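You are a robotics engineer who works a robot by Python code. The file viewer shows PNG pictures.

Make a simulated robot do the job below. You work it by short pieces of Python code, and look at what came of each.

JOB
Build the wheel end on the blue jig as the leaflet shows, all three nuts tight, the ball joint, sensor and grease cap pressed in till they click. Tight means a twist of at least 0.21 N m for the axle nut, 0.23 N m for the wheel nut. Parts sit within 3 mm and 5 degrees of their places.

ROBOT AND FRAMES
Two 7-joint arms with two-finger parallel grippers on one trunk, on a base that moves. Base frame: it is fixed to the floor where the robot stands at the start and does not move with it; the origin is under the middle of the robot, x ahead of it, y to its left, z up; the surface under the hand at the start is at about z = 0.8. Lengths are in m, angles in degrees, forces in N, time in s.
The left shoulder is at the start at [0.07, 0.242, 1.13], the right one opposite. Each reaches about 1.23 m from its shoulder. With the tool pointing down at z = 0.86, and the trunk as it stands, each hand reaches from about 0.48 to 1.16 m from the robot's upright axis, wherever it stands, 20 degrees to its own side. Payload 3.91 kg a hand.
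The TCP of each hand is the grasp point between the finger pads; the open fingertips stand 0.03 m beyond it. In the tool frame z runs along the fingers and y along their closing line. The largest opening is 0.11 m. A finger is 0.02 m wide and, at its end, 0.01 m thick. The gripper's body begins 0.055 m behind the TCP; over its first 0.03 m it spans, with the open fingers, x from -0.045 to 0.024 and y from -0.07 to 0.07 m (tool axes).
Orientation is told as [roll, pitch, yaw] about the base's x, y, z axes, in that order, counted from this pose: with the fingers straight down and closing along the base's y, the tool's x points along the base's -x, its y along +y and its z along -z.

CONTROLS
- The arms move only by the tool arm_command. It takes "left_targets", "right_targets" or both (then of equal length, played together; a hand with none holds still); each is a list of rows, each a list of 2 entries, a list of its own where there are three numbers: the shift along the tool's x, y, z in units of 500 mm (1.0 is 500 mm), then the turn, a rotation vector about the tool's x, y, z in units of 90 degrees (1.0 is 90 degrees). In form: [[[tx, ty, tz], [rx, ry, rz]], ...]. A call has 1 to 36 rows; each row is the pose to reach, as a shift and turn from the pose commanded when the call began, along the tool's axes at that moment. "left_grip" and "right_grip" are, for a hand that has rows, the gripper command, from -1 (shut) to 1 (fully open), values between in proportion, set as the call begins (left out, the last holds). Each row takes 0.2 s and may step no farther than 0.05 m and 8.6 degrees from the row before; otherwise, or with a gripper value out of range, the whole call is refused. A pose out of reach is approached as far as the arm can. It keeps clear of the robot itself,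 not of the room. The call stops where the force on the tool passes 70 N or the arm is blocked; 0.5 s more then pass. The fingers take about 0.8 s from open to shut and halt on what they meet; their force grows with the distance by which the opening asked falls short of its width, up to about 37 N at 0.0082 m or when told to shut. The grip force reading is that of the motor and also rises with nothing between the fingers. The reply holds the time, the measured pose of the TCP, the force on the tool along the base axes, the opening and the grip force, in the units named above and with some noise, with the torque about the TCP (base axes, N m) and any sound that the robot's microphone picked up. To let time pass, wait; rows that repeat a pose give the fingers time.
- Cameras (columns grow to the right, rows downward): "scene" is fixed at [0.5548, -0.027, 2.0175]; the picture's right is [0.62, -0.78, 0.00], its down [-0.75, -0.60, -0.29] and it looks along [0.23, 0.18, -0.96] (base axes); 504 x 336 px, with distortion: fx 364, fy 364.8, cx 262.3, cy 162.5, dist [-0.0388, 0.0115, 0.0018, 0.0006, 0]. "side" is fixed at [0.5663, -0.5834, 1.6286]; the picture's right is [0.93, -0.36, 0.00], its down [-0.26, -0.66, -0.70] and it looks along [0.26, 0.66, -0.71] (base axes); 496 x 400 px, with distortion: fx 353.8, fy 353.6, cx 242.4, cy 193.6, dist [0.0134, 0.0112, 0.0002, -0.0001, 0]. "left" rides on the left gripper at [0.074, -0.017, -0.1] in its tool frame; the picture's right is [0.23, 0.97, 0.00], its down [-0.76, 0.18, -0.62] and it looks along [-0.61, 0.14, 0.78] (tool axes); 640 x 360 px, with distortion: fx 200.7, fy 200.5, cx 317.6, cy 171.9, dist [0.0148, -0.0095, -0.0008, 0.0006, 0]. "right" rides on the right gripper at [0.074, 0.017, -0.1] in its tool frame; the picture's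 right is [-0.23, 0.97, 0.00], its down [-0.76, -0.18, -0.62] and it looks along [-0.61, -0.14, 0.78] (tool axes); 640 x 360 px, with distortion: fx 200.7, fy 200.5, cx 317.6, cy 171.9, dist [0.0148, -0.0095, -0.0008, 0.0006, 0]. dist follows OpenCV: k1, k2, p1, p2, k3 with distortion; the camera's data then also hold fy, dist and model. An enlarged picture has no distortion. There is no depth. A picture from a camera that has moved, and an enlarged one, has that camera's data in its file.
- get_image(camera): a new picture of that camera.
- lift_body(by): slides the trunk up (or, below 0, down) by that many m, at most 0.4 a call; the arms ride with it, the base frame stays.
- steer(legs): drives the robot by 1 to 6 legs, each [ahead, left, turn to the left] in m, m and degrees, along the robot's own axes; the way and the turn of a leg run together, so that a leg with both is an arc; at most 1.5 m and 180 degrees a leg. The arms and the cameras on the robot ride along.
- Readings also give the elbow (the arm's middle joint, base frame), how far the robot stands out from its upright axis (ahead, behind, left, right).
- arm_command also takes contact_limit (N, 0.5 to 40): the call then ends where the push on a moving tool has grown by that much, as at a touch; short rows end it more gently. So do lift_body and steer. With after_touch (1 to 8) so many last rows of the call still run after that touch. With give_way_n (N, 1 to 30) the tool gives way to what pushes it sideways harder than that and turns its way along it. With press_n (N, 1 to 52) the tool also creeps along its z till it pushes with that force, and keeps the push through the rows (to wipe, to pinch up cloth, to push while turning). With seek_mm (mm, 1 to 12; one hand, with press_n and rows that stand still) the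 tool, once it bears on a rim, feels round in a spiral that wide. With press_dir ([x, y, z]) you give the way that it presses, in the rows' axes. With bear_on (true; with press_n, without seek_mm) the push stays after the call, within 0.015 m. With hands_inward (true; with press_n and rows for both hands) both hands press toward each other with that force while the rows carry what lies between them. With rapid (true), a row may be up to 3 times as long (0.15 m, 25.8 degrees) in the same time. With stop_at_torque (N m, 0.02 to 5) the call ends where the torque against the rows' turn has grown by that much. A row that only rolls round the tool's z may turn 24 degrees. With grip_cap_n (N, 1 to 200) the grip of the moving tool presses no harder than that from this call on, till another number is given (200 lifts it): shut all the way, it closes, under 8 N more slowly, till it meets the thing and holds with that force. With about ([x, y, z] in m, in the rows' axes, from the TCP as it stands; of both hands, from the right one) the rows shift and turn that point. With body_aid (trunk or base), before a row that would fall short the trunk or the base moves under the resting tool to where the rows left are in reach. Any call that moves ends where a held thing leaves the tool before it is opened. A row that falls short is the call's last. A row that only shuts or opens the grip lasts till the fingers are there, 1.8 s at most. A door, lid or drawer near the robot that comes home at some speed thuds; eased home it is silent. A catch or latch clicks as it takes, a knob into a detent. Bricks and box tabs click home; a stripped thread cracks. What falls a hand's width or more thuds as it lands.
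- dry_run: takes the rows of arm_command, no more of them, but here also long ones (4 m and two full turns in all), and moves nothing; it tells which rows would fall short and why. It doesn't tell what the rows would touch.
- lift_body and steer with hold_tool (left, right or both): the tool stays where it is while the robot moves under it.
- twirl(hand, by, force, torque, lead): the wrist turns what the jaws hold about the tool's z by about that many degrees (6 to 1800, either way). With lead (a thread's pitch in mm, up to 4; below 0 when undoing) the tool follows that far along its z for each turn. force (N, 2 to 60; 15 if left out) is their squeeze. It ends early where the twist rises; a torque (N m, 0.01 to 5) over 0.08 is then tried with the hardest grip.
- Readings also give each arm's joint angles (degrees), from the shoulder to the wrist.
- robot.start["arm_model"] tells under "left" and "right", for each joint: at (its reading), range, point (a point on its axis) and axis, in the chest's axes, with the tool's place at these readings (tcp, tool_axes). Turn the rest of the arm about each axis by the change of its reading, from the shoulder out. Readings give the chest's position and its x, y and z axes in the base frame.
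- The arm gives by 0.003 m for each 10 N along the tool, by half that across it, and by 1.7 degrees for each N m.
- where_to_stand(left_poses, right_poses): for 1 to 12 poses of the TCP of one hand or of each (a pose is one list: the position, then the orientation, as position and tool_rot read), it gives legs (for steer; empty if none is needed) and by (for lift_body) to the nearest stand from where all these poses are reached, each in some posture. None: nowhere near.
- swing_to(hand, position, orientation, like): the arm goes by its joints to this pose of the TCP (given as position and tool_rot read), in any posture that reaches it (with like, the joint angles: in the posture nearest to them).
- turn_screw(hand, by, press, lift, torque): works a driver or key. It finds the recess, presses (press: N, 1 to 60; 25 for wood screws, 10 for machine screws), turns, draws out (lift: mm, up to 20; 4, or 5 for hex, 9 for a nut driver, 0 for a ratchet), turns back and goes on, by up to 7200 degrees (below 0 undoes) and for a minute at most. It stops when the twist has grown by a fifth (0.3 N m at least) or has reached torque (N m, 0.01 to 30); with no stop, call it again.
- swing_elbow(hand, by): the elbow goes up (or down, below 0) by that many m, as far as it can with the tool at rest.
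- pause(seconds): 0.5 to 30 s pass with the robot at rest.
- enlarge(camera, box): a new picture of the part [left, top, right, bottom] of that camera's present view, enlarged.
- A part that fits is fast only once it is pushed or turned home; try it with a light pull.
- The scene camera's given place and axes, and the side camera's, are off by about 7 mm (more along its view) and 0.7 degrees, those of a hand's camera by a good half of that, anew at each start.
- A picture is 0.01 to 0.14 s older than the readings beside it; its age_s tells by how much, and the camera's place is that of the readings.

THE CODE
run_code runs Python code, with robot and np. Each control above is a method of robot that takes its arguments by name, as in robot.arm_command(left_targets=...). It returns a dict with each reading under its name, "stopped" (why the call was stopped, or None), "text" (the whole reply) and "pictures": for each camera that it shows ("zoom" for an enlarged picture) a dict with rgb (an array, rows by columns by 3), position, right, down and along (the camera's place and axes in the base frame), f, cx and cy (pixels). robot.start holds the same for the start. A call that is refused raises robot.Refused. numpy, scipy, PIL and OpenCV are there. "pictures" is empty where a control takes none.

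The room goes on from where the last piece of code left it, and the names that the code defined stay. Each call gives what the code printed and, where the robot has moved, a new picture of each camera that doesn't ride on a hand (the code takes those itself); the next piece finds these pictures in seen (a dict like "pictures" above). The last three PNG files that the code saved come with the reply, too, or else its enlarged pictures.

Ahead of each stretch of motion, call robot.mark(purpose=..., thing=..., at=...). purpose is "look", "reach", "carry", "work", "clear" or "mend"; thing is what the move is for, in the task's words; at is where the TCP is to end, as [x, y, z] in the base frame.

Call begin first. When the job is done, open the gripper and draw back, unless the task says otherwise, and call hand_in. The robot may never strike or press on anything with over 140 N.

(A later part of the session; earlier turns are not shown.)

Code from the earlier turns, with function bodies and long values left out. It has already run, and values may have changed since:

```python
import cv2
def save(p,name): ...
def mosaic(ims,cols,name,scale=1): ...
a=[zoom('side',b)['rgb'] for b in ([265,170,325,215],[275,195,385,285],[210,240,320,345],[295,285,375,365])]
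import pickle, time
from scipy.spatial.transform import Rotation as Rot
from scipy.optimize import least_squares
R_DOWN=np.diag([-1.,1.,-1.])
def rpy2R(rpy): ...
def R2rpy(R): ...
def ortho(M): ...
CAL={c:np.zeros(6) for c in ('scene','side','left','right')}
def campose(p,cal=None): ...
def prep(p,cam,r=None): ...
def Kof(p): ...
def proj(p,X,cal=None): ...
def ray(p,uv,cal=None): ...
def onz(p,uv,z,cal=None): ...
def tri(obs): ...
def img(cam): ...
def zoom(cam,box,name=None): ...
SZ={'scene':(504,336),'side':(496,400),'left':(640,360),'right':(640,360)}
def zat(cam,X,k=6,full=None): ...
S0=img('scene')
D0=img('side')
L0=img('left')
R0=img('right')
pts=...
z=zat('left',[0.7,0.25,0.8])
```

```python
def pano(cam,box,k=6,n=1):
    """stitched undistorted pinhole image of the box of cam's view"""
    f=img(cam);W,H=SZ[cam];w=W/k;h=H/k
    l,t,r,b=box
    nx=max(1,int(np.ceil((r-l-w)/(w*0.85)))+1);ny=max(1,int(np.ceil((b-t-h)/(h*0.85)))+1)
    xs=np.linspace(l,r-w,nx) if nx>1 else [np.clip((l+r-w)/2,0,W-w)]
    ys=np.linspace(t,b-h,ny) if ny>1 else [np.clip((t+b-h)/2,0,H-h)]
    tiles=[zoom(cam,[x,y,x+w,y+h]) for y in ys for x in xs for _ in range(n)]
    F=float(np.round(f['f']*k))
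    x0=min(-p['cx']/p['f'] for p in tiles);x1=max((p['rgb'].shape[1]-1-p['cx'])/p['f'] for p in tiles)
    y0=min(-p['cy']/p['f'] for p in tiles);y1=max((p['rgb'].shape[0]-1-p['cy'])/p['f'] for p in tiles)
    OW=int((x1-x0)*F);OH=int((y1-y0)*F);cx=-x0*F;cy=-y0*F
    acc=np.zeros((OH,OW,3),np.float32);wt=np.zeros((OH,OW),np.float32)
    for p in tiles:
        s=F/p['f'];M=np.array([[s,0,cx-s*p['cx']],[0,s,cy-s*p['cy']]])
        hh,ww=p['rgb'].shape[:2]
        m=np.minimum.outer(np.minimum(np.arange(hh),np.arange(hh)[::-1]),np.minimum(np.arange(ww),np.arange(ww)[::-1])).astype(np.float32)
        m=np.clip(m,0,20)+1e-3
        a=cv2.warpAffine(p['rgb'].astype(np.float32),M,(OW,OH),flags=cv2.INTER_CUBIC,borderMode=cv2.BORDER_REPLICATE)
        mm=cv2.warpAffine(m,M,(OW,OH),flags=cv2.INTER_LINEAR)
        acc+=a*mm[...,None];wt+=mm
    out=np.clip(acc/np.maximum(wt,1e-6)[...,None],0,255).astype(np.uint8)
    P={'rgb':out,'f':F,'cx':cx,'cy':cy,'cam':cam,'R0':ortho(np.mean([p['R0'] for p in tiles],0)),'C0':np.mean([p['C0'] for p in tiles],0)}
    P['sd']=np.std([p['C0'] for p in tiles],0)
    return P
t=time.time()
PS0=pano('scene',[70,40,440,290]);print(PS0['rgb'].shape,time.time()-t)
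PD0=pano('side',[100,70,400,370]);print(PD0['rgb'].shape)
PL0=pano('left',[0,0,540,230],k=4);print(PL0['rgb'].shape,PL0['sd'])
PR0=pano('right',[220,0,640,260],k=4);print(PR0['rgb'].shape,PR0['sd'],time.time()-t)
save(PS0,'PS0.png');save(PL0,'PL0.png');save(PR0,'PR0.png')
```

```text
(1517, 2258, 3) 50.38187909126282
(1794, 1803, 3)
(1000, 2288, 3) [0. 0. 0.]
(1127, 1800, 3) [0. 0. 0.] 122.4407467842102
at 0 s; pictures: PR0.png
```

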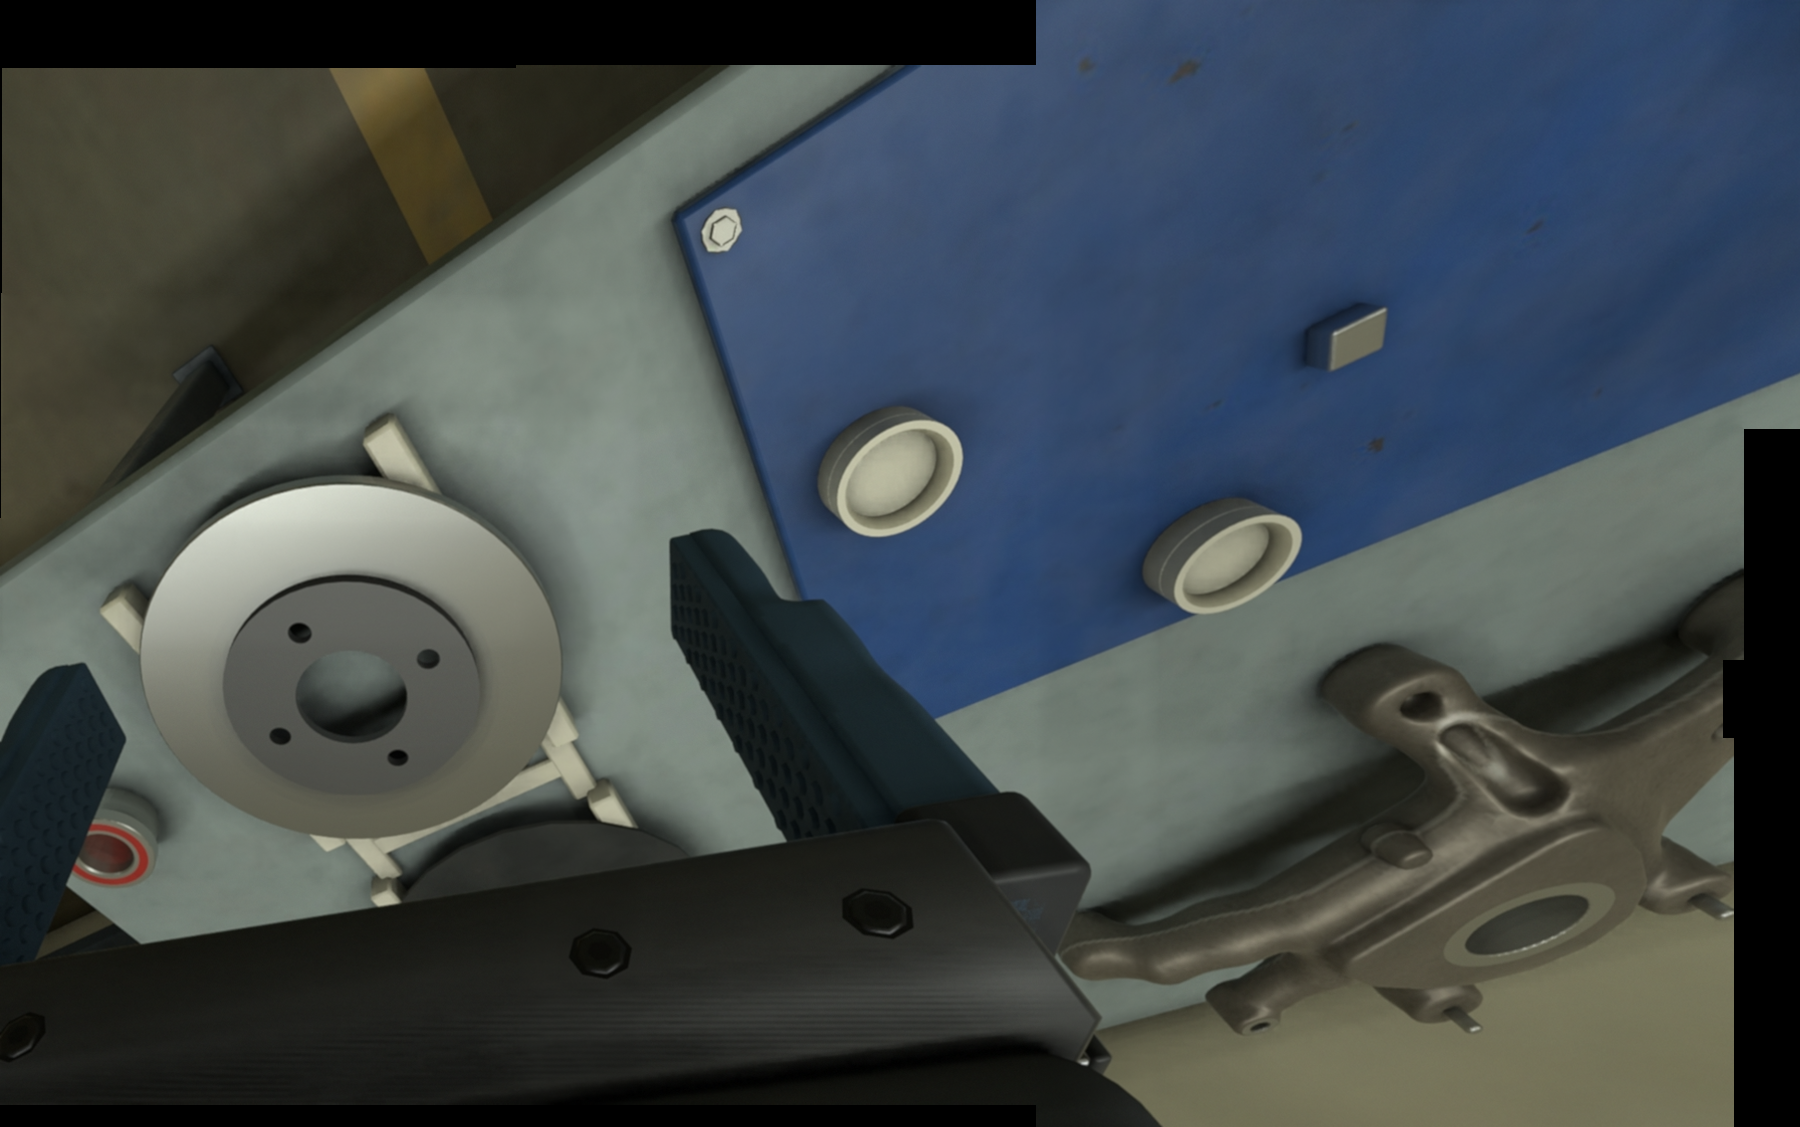

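```python
save(PL0,'PL0.png')
```

```text
at 0 s; pictures: none, as the robot has not moved
```

View /workdir/runs/start0/PS0.png

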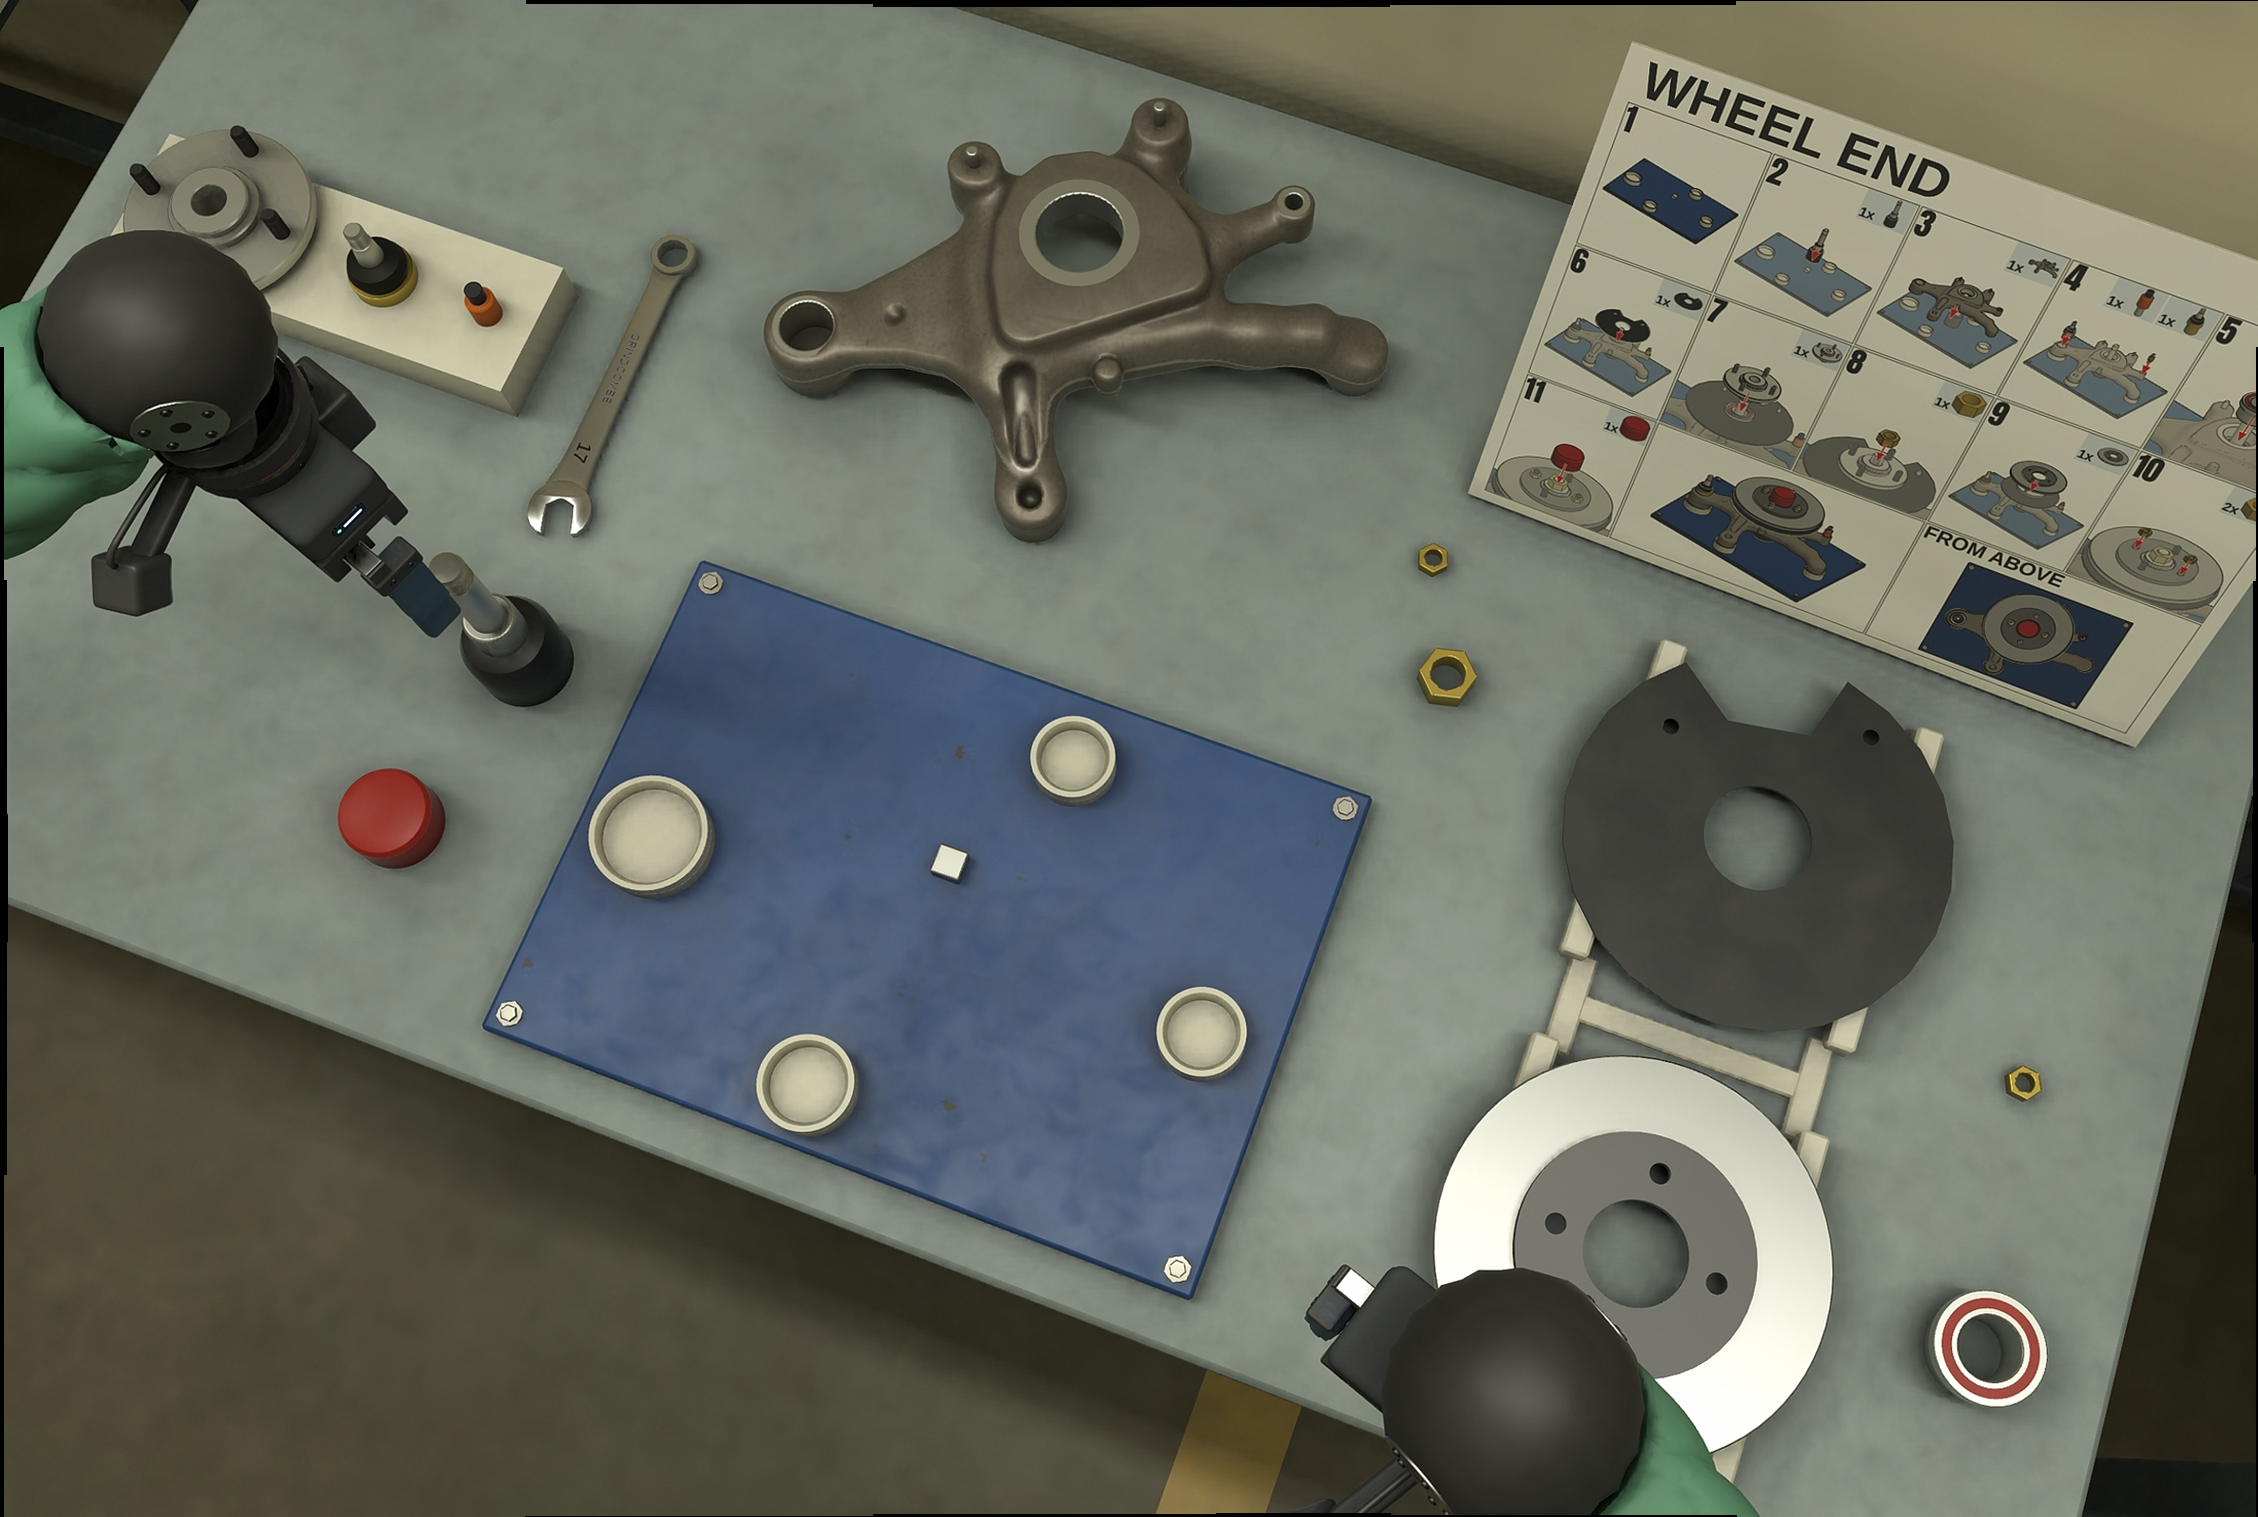

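```python
save(PD0,'PD0.png')
```

```text
at 0 s; pictures: PD0.png
```

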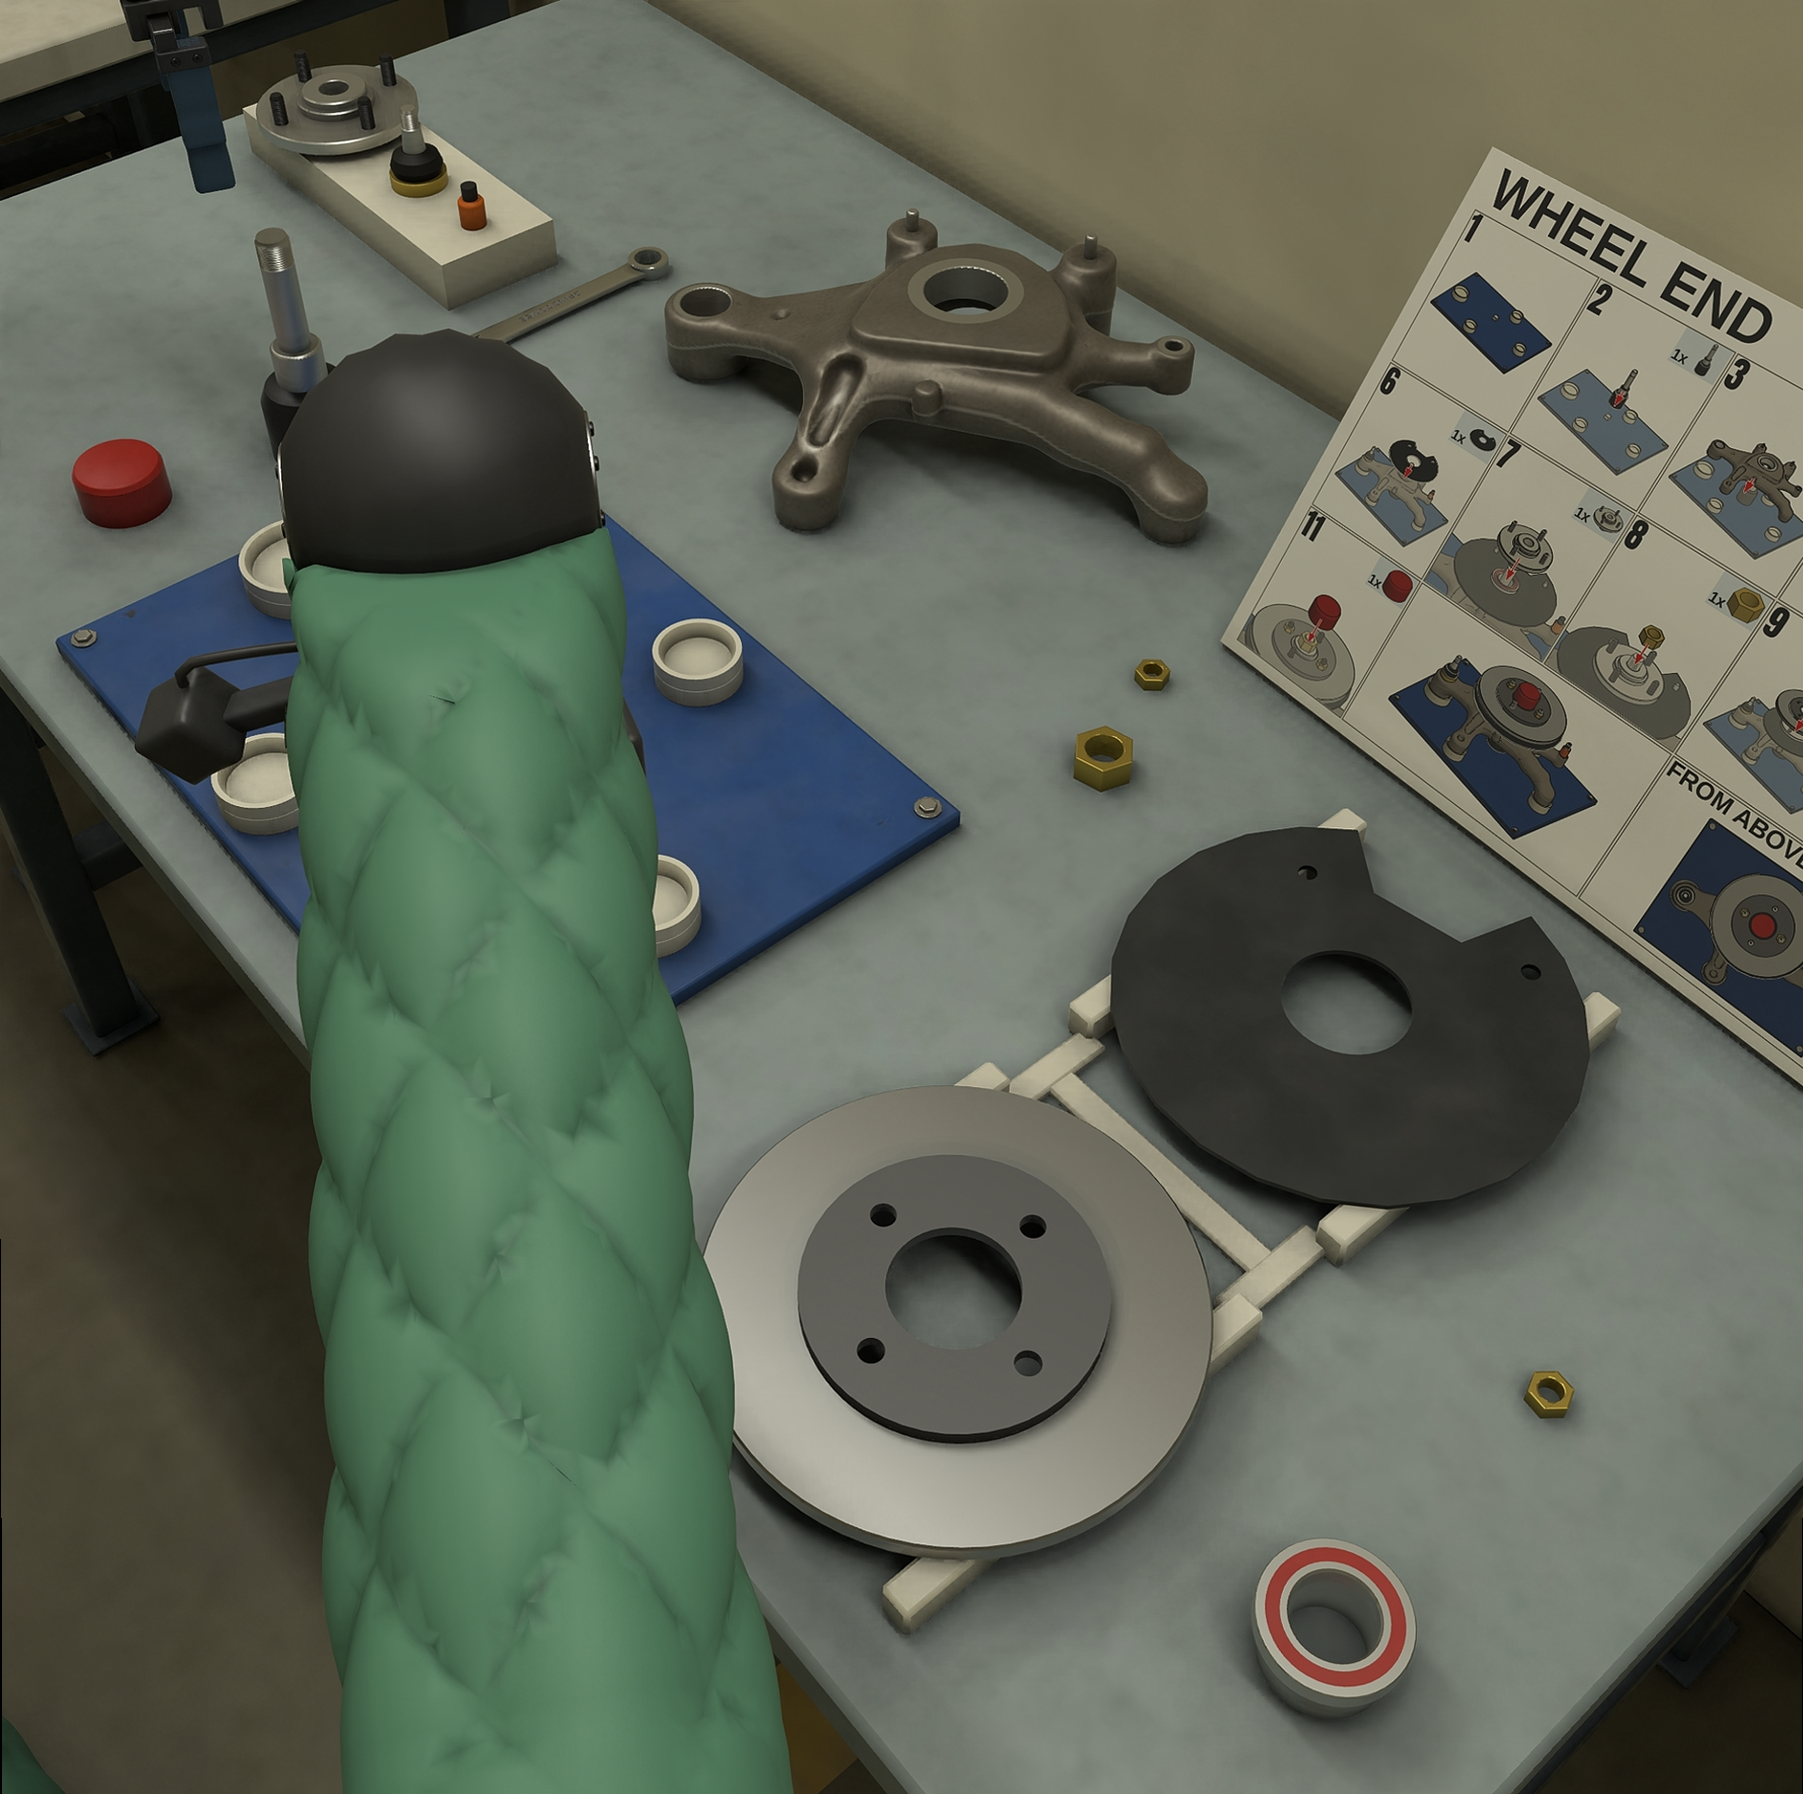

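View /workdir/runs/start0/PL0.png

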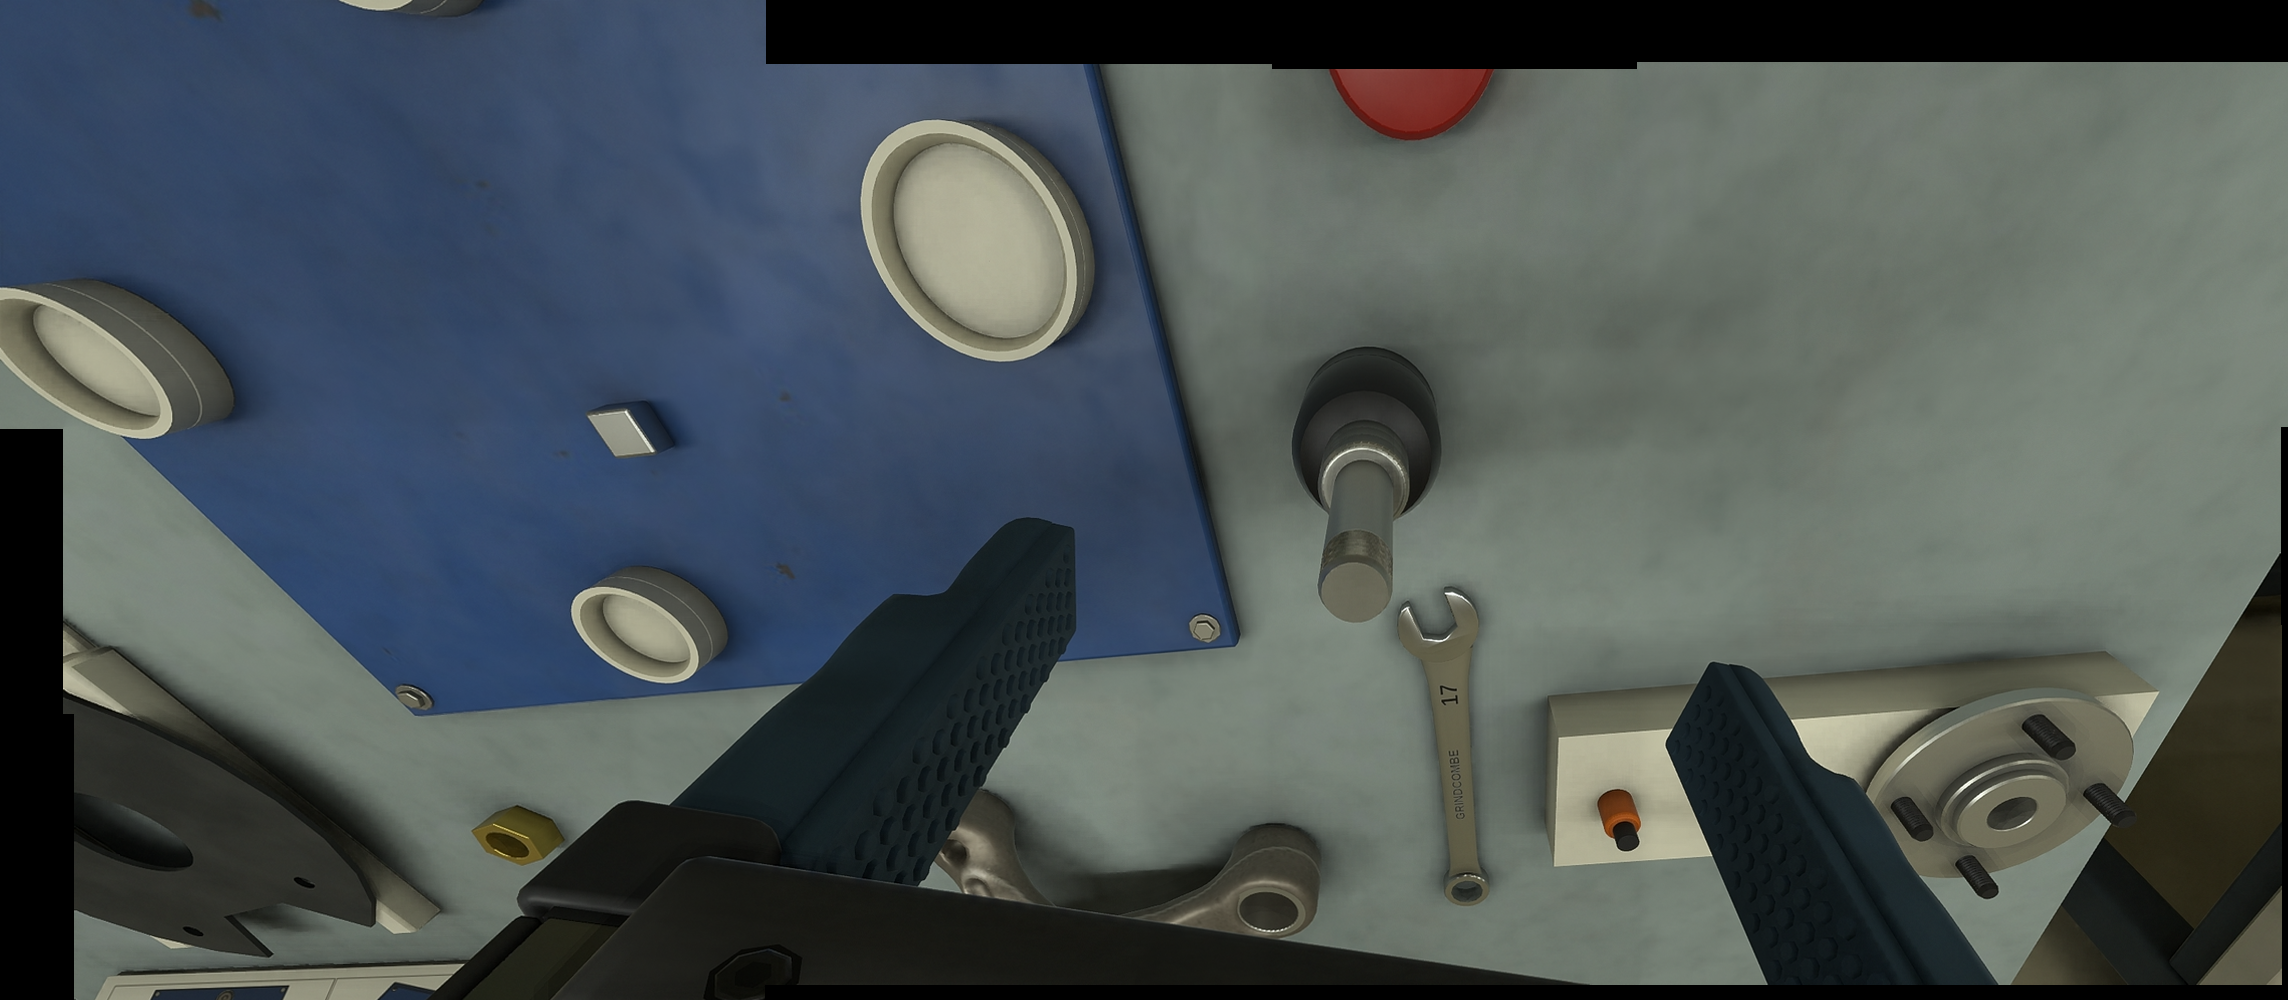

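```python
PIC={'S0':PS0,'D0':PD0,'L0':PL0,'R0':PR0}
M={'S0':dict(cupA=(650,833),cupB=(1073,757),cupC=(1201,1031),cupD=(806,1083),peg=(950,861),b1=(709,582),b2=(1345,807),b3=(1177,1268),b4=(508,1013),
 kbore=(1079,232),kbj=(806,323),ksen=(1293,202),kp1=(972,152),kp2=(1159,107),nutA=(1447,676),nut1=(1433,558),nut2=(2024,1083),shc=(1758,838),sh1=(1671,726),sh2=(1871,737),
 dc=(1636,1253),d1=(1660,1173),d2=(1555,1223),d3=(1716,1283),brg=(1990,1348),cap=(385,812),stub=(446,568),hub=(208,199),s1=(238,132),s2=(138,170),s3=(268,215),sen=(474,290),bj=(352,230),wr=(673,255)),
'D0':dict(cupB=(698,657),b2=(927,805),b4=(83,636),kbore=(965,289),kbj=(705,301),ksen=(1173,346),kp1=(912,212),kp2=(1091,237),nutA=(1104,746),nut1=(1152,669),nut2=(1550,1390),shc=(1347,1002),sh1=(1307,872),sh2=(1530,971),
 dc=(953,1288),d1=(1033,1226),d2=(883,1215),d3=(1028,1363),d4=(871,1350),brg=(1335,1616),cap=(118,465),stub=(270,236),hub=(334,88),s1=(387,58),s2=(301,55),s3=(364,100),s4=(277,96),sen=(469,186),bj=(407,108),wr=(648,258)),
'L0':dict(cupB=(635,636),peg=(621,431),b1=(1205,629),b2=(411,698),kbj=(1268,911),nutA=(507,846),sh1=(304,882),sh2=(193,931),stub=(1355,591),hub=(2010,813),s4=(2063,749),s2=(2124,818),s3=(1921,833),s1=(1988,892),sen=(1627,841),wr=(1467,889),cupA=(968,243)),
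'R0':dict(cupC=(896,476),cupB=(1237,562),peg=(1358,338),b3=(723,230),dc=(351,696),d4=(299,632),d2=(428,658),d3=(280,736),d1=(398,757),kbore=(1527,924),ksen=(1260,1025),kp2=(1474,1028),kp1=(1727,911))}
names=sorted({n for m in M.values() for n in m})
X0={}
for n in names:
    o=[(PIC[k],m[n]) for k,m in M.items() if n in m]
    X0[n]=tri(o)[0] if len(o)>1 else onz(o[0][0],o[0][1],0.83)
cams=['scene','side','left','right']
SIG={'scene':[.005,.005,.008]+[np.radians(.5)]*3,'side':[.005,.005,.008]+[np.radians(.5)]*3,'left':[.003]*3+[np.radians(.3)]*3,'right':[.003]*3+[np.radians(.3)]*3}
groups=[['cupA','cupB','cupC','cupD'],['b1','b2','b3','b4'],['dc','d1','d2','d3','d4'],['shc','sh1','sh2'],['s1','s2','s3','s4'],['nut1','nut2'],['kp1','kp2']]
def unpack(x):
    cal={c:x[6*i:6*i+6] for i,c in enumerate(cams)};X={n:x[24+3*i:27+3*i] for i,n in enumerate(names)};return cal,X
def res(x):
    cal,X=unpack(x);r=[]
    for k,m in M.items():
        r.append(((proj(PIC[k],np.array([X[n] for n in m]),cal)-np.array(list(m.values())))/1.0).ravel())
    for c in cams: r.append(cal[c]/SIG[c])
    for g in groups:
        z=np.array([X[n][2] for n in g]);r.append((z-z.mean())/0.0002)
    return np.concatenate(r)
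x0=np.r_[np.zeros(24),np.concatenate([X0[n] for n in names])]
s=least_squares(res,x0,loss='soft_l1',x_scale=0.001)
cal,X=unpack(s.x)
for c in cams: print(c,cal[c][:3]*1000,np.degrees(cal[c][3:]));CAL[c]=cal[c].copy()
for n in names: print(n,X[n],{k:np.round(proj(PIC[k],X[n])-m[n],1).tolist() for k,m in M.items() if n in m})
cov=np.linalg.inv(s.jac.T@s.jac);i=names.index('peg');print(np.sqrt(np.diag(cov))[24+3*i:27+3*i])
```

```text
scene [  0.7701  -3.3579 -24.7987] [ 0.2582 -0.1265 -0.379 ]
side [ 2.9578 -3.0309  2.2046] [-0.1975  0.0346  0.0945]
left [-2.5786 -4.0319  4.9586] [-0.0255 -0.1676  0.0848]
right [ 0.8415 -0.6969 -7.1584] [0.0278 0.2166 0.1701]
b1 [0.7493 0.4919 0.8151] {'S0': [0.2, -0.7], 'L0': [-0.0, -0.6]}
b2 [0.8788 0.1085 0.815 ] {'S0': [-0.4, 0.1], 'D0': [0.4, -0.3], 'L0': [-0.2, -0.1]}
b3 [0.6144 0.0191 0.815 ] {'S0': [1.0, -0.4], 'R0': [0.1, -0.5]}
b4 [0.4842 0.4026 0.8151] {'S0': [-0.3, 0.1], 'D0': [0.3, 0.1]}
bj [0.7674 0.7743 0.8944] {'S0': [-0.1, 0.1], 'D0': [0.1, -0.0]}
brg [ 0.8541 -0.3444  0.8339] {'S0': [0.2, -0.2], 'D0': [-0.2, 0.1]}
cap [0.5246 0.534  0.8297] {'S0': [0.1, -0.1], 'D0': [-0.1, 0.0]}
cupA [0.6106 0.4058 0.8324] {'S0': [-0.7, 1.3], 'L0': [-0.1, 0.6]}
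cupB [0.7989 0.247  0.8325] {'S0': [0.0, -0.0], 'D0': [-1.1, -7.1], 'L0': [0.5, -2.0], 'R0': [-1.4, 1.0]}
cupC [0.7207 0.0885 0.8324] {'S0': [0.5, 2.0], 'R0': [1.1, 0.5]}
cupD [0.5611 0.241  0.8324] {'S0': [-0.0, 0.0]}
d1 [ 0.8175 -0.1537  0.8383] {'S0': [-0.1, -0.3], 'D0': [-0.0, 0.0], 'R0': [-0.3, -0.0]}
d2 [ 0.7599 -0.1253  0.8383] {'S0': [0.3, -0.0], 'D0': [0.1, -0.1], 'R0': [0.0, -0.4]}
d3 [ 0.789  -0.2109  0.8383] {'S0': [0.3, -0.4], 'D0': [-0.0, -0.0], 'R0': [-0.1, -0.6]}
d4 [ 0.7318 -0.1825  0.8383] {'D0': [0.0, 0.3], 'R0': [0.3, -0.0]}
dc [ 0.7741 -0.1683  0.8383] {'S0': [-0.6, 0.5], 'D0': [-0.0, -0.3], 'R0': [-0.3, 1.4]}
hub [0.7331 0.8789 0.8636] {'S0': [1.1, 0.4], 'D0': [0.5, -0.1], 'L0': [1.0, -0.0]}
kbj [0.9044 0.5461 0.8466] {'S0': [0.1, 2.3], 'D0': [0.2, 0.0], 'L0': [0.6, 0.9]}
kbore [1.0418 0.442  0.886 ] {'S0': [-0.1, -0.1], 'D0': [0.2, 0.9], 'R0': [0.3, 0.2]}
kp1 [1.039  0.5229 0.8952] {'S0': [-0.3, -0.1], 'D0': [-0.4, 0.5], 'R0': [-0.1, 0.7]}
kp2 [1.1339 0.455  0.8952] {'S0': [0.5, 0.0], 'D0': [0.2, -0.2], 'R0': [0.3, -0.7]}
ksen [1.1456 0.3598 0.8716] {'S0': [0.4, 0.2], 'D0': [0.2, -0.5], 'R0': [0.2, -0.6]}
nut1 [1.0385 0.1637 0.8087] {'S0': [0.0, -0.1], 'D0': [-0.1, 0.1]}
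nut2 [ 0.9945 -0.2874  0.8087] {'S0': [0.4, -0.2], 'D0': [-0.3, 0.0]}
nutA [0.9823 0.1119 0.817 ] {'S0': [0.3, -3.8], 'D0': [-0.4, 0.3], 'L0': [-0.2, -0.5]}
peg [0.7081 0.2642 0.8232] {'S0': [-0.4, 0.1], 'L0': [-0.1, 0.7], 'R0': [-0.2, -0.4]}
s1 [0.7758 0.8929 0.8726] {'S0': [-0.1, -0.7], 'D0': [-0.6, -0.9], 'L0': [-0.8, -0.7]}
s2 [0.7182 0.9205 0.8726] {'S0': [-0.4, 0.3], 'D0': [-0.3, -1.0], 'L0': [-0.4, 0.2]}
s3 [0.7473 0.8359 0.8727] {'S0': [1.2, -0.2], 'D0': [0.4, 0.5], 'L0': [0.9, -0.5]}
s4 [0.69   0.8641 0.8726] {'D0': [-0.6, 0.7], 'L0': [0.0, 0.6]}
sen [0.7905 0.7084 0.8652] {'S0': [-0.1, -0.0], 'D0': [-0.1, 0.3], 'L0': [-0.0, 0.2]}
sh1 [ 1.0356 -0.0105  0.8233] {'S0': [-0.7, 0.3], 'D0': [0.5, -0.1], 'L0': [-0.1, 0.2]}
sh2 [ 1.1037 -0.105   0.8234] {'S0': [-0.9, 0.3], 'D0': [0.5, 0.3], 'L0': [0.1, 0.2]}
shc [ 1.0121 -0.0889  0.8234] {'S0': [0.1, 0.2], 'D0': [0.0, -0.2]}
stub [0.6439 0.5479 0.9537] {'S0': [-0.5, -0.4], 'D0': [0.5, 0.0], 'L0': [-0.2, -0.3]}
wr [0.8993 0.6629 0.8101] {'S0': [-0.4, -0.8], 'D0': [-0.3, 0.5], 'L0': [-0.5, -0.0]}
[0.0041 0.003  0.0054]
at 0 s; pictures: none, as the robot has not moved
```

```python
def sample(p,uv):
    if 'fl' not in p: p['fl']=cv2.GaussianBlur(p['rgb'].astype(np.float32),(0,0),0.6)
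    sh=uv.shape[:-1];u=uv[...,0].astype(np.float32).reshape(sh[0],-1);v=uv[...,1].astype(np.float32).reshape(sh[0],-1)
    return cv2.remap(p['fl'],u,v,cv2.INTER_CUBIC,borderMode=cv2.BORDER_CONSTANT,borderValue=(np.nan,)*3)
def edges(p,c,r,dr,pol=0,n=90,arc=None,thr=1.5,ax=None):
    a=np.linspace(0,2*np.pi,n,endpoint=False) if arc is None else np.radians(np.linspace(arc[0],arc[1],n))
    t=np.linspace(-dr,dr,41)
    e=np.c_[np.cos(a),np.sin(a),0*a]
    if ax is not None: e=e@ax.T
    P=np.asarray(c)+e[:,None,:]*(r+t)[None,:,None]
    uv=proj(p,P.reshape(-1,3)).reshape(n,len(t),2)
    I=sample(p,uv);step=np.linalg.norm(uv[:,1]-uv[:,0],axis=1)
    G=np.gradient(I,axis=1)/step[:,None,None]
    g=np.linalg.norm(G,axis=2)/1.7 if pol==0 else pol*G.mean(2)
    out=[]
    for i in range(n):
        if not np.isfinite(g[i]).all(): continue
        k=int(np.argmax(g[i]))
        if k in(0,len(t)-1) or g[i,k]<thr: continue
        lo=k;hi=k
        while lo>0 and g[i,lo-1]>0.6*g[i,k]: lo-=1
        while hi<len(t)-1 and g[i,hi+1]>0.6*g[i,k]: hi+=1
        w=g[i,lo:hi+1]-0.6*g[i,k];kk=(w*np.arange(lo,hi+1)).sum()/w.sum()
        out.append([np.interp(kk,np.arange(len(t)),uv[i,:,0]),np.interp(kk,np.arange(len(t)),uv[i,:,1])])
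    return np.array(out).reshape(-1,2)
def rcirc(Q,c,r,fixr=False,tol=0.00025):
    rng=np.random.default_rng(0);best=None
    for _ in range(300):
        i=rng.choice(len(Q),3,replace=False);A=np.c_[2*Q[i],np.ones(3)]
        try: s=np.linalg.solve(A,(Q[i]**2).sum(1))
        except: continue
        rr=np.sqrt(max(s[2]+s[0]**2+s[1]**2,0))
        if abs(rr-r)>(0.0004 if fixr else 0.3*r): continue
        d=np.abs(np.linalg.norm(Q-s[:2],axis=1)-rr);sc=np.clip(1-(d/tol)**2,0,1).sum()
        if best is None or sc>best[0]: best=(sc,s[0],s[1],rr)
    x0=np.array(best[1:]) if best else np.array([c[0],c[1],r])
    f=lambda x:(np.linalg.norm(Q-x[:2],axis=1)-(r if fixr else x[2]))/tol
    s=least_squares(f,x0,loss='cauchy',f_scale=0.6,x_scale=1e-3);d=f(s.x)*tol;inl=np.abs(d)<tol*1.3
    return s.x[:2],(r if fixr else s.x[2]),inl,float(np.sqrt(np.mean(d[inl]**2))) if inl.any() else 9
def cfit(p,c,r,dr=0.002,pol=0,arc=None,fixr=False,it=2,tol=None,n=90,thr=1.5):
    c=np.array(c,float);px=np.linalg.norm(c-p['C0'])/p['f'];tol=tol or max(0.00015,0.6*px)
    for k in range(it):
        E=edges(p,c,r,dr if k==0 else max(min(dr,0.0008),2.5*px),pol,n=n,arc=arc,thr=thr)
        if len(E)<8: return None
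        xy,r,inl,rms=rcirc(onz(p,E,c[2])[:,:2],c,r,fixr,tol);c[:2]=xy
    return dict(c=c,r=r,uv=proj(p,c),E=E,inl=inl,rms=rms,fr=inl.sum()/n,p=p)
def circ(c,r,n=72):
    a=np.linspace(0,2*np.pi,n);return np.asarray(c)+r*np.c_[np.cos(a),np.sin(a),0*a]
def crop(p,uv,half,out=360,curves=(),dots=(),label=None):
    s=out/(2*half);A=np.array([[s,0,-s*(uv[0]-half)],[0,s,-s*(uv[1]-half)]])
    im=cv2.warpAffine(p['rgb'],A,(out,out),flags=cv2.INTER_CUBIC);T=lambda q:np.asarray(q)@A[:,:2].T+A[:,2]
    for cv_ in curves:
        q=T(proj(p,cv_));cv2.polylines(im,[np.round(q*16).astype(np.int32)],False,(0,255,255),1,cv2.LINE_AA,4)
    for d,col in dots:
        for q in T(np.asarray(d).reshape(-1,2)): cv2.circle(im,tuple(np.round(q*16).astype(int).tolist()),16,col,-1,cv2.LINE_AA,4)
    if label: cv2.putText(im,label,(3,14),0,0.45,(255,255,0),1,cv2.LINE_AA)
    return im
def showfit(f,label,out=200):
    p=f['p'];half=1.4*np.abs(proj(p,circ(f['c'],f['r']))-f['uv']).max()+3
    return crop(p,f['uv'],half,out,dots=[(f['E'][f['inl']],(0,255,0)),(f['E'][~f['inl']],(255,0,0)),(f['uv'],(255,0,255))],label=label)
CIR=dict(cupA=(0.0345,-1),cupB=(0.025,-1),cupC=(0.025,-1),cupD=(0.027,-1),kbore=(0.0335,0),kbj=(0.016,0),ksen=(0.0055,0),nutA=(0.0095,0),nut1=(0.0053,0),nut2=(0.0053,0),shc=(0.031,0),sh1=(0.0045,0),sh2=(0.0045,0),
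 dc=(0.0285,0),d1=(0.0056,0),d2=(0.0056,0),d3=(0.0056,0),d4=(0.0056,0),brg=(0.027,1),stub=(0.0085,0),hub=(0.0098,0))
ims=[];F={}
for n,(r,pol) in CIR.items():
    for k,m in M.items():
        if n not in m: continue
        c=onz(PIC[k],m[n],X[n][2]) if (n,k)!=('cupB','D0') else X[n]
        f=cfit(PIC[k],c,r,0.002,pol)
        if f is None: print(n,k,'none');continue
        F[n,k]=f;ims.append(showfit(f,f"{n} {k} {f['r']*1000:.1f} {f['fr']:.2f}"))
mosaic(ims,9,'f.png')
```

```text
at 0 s; pictures: f.png
```

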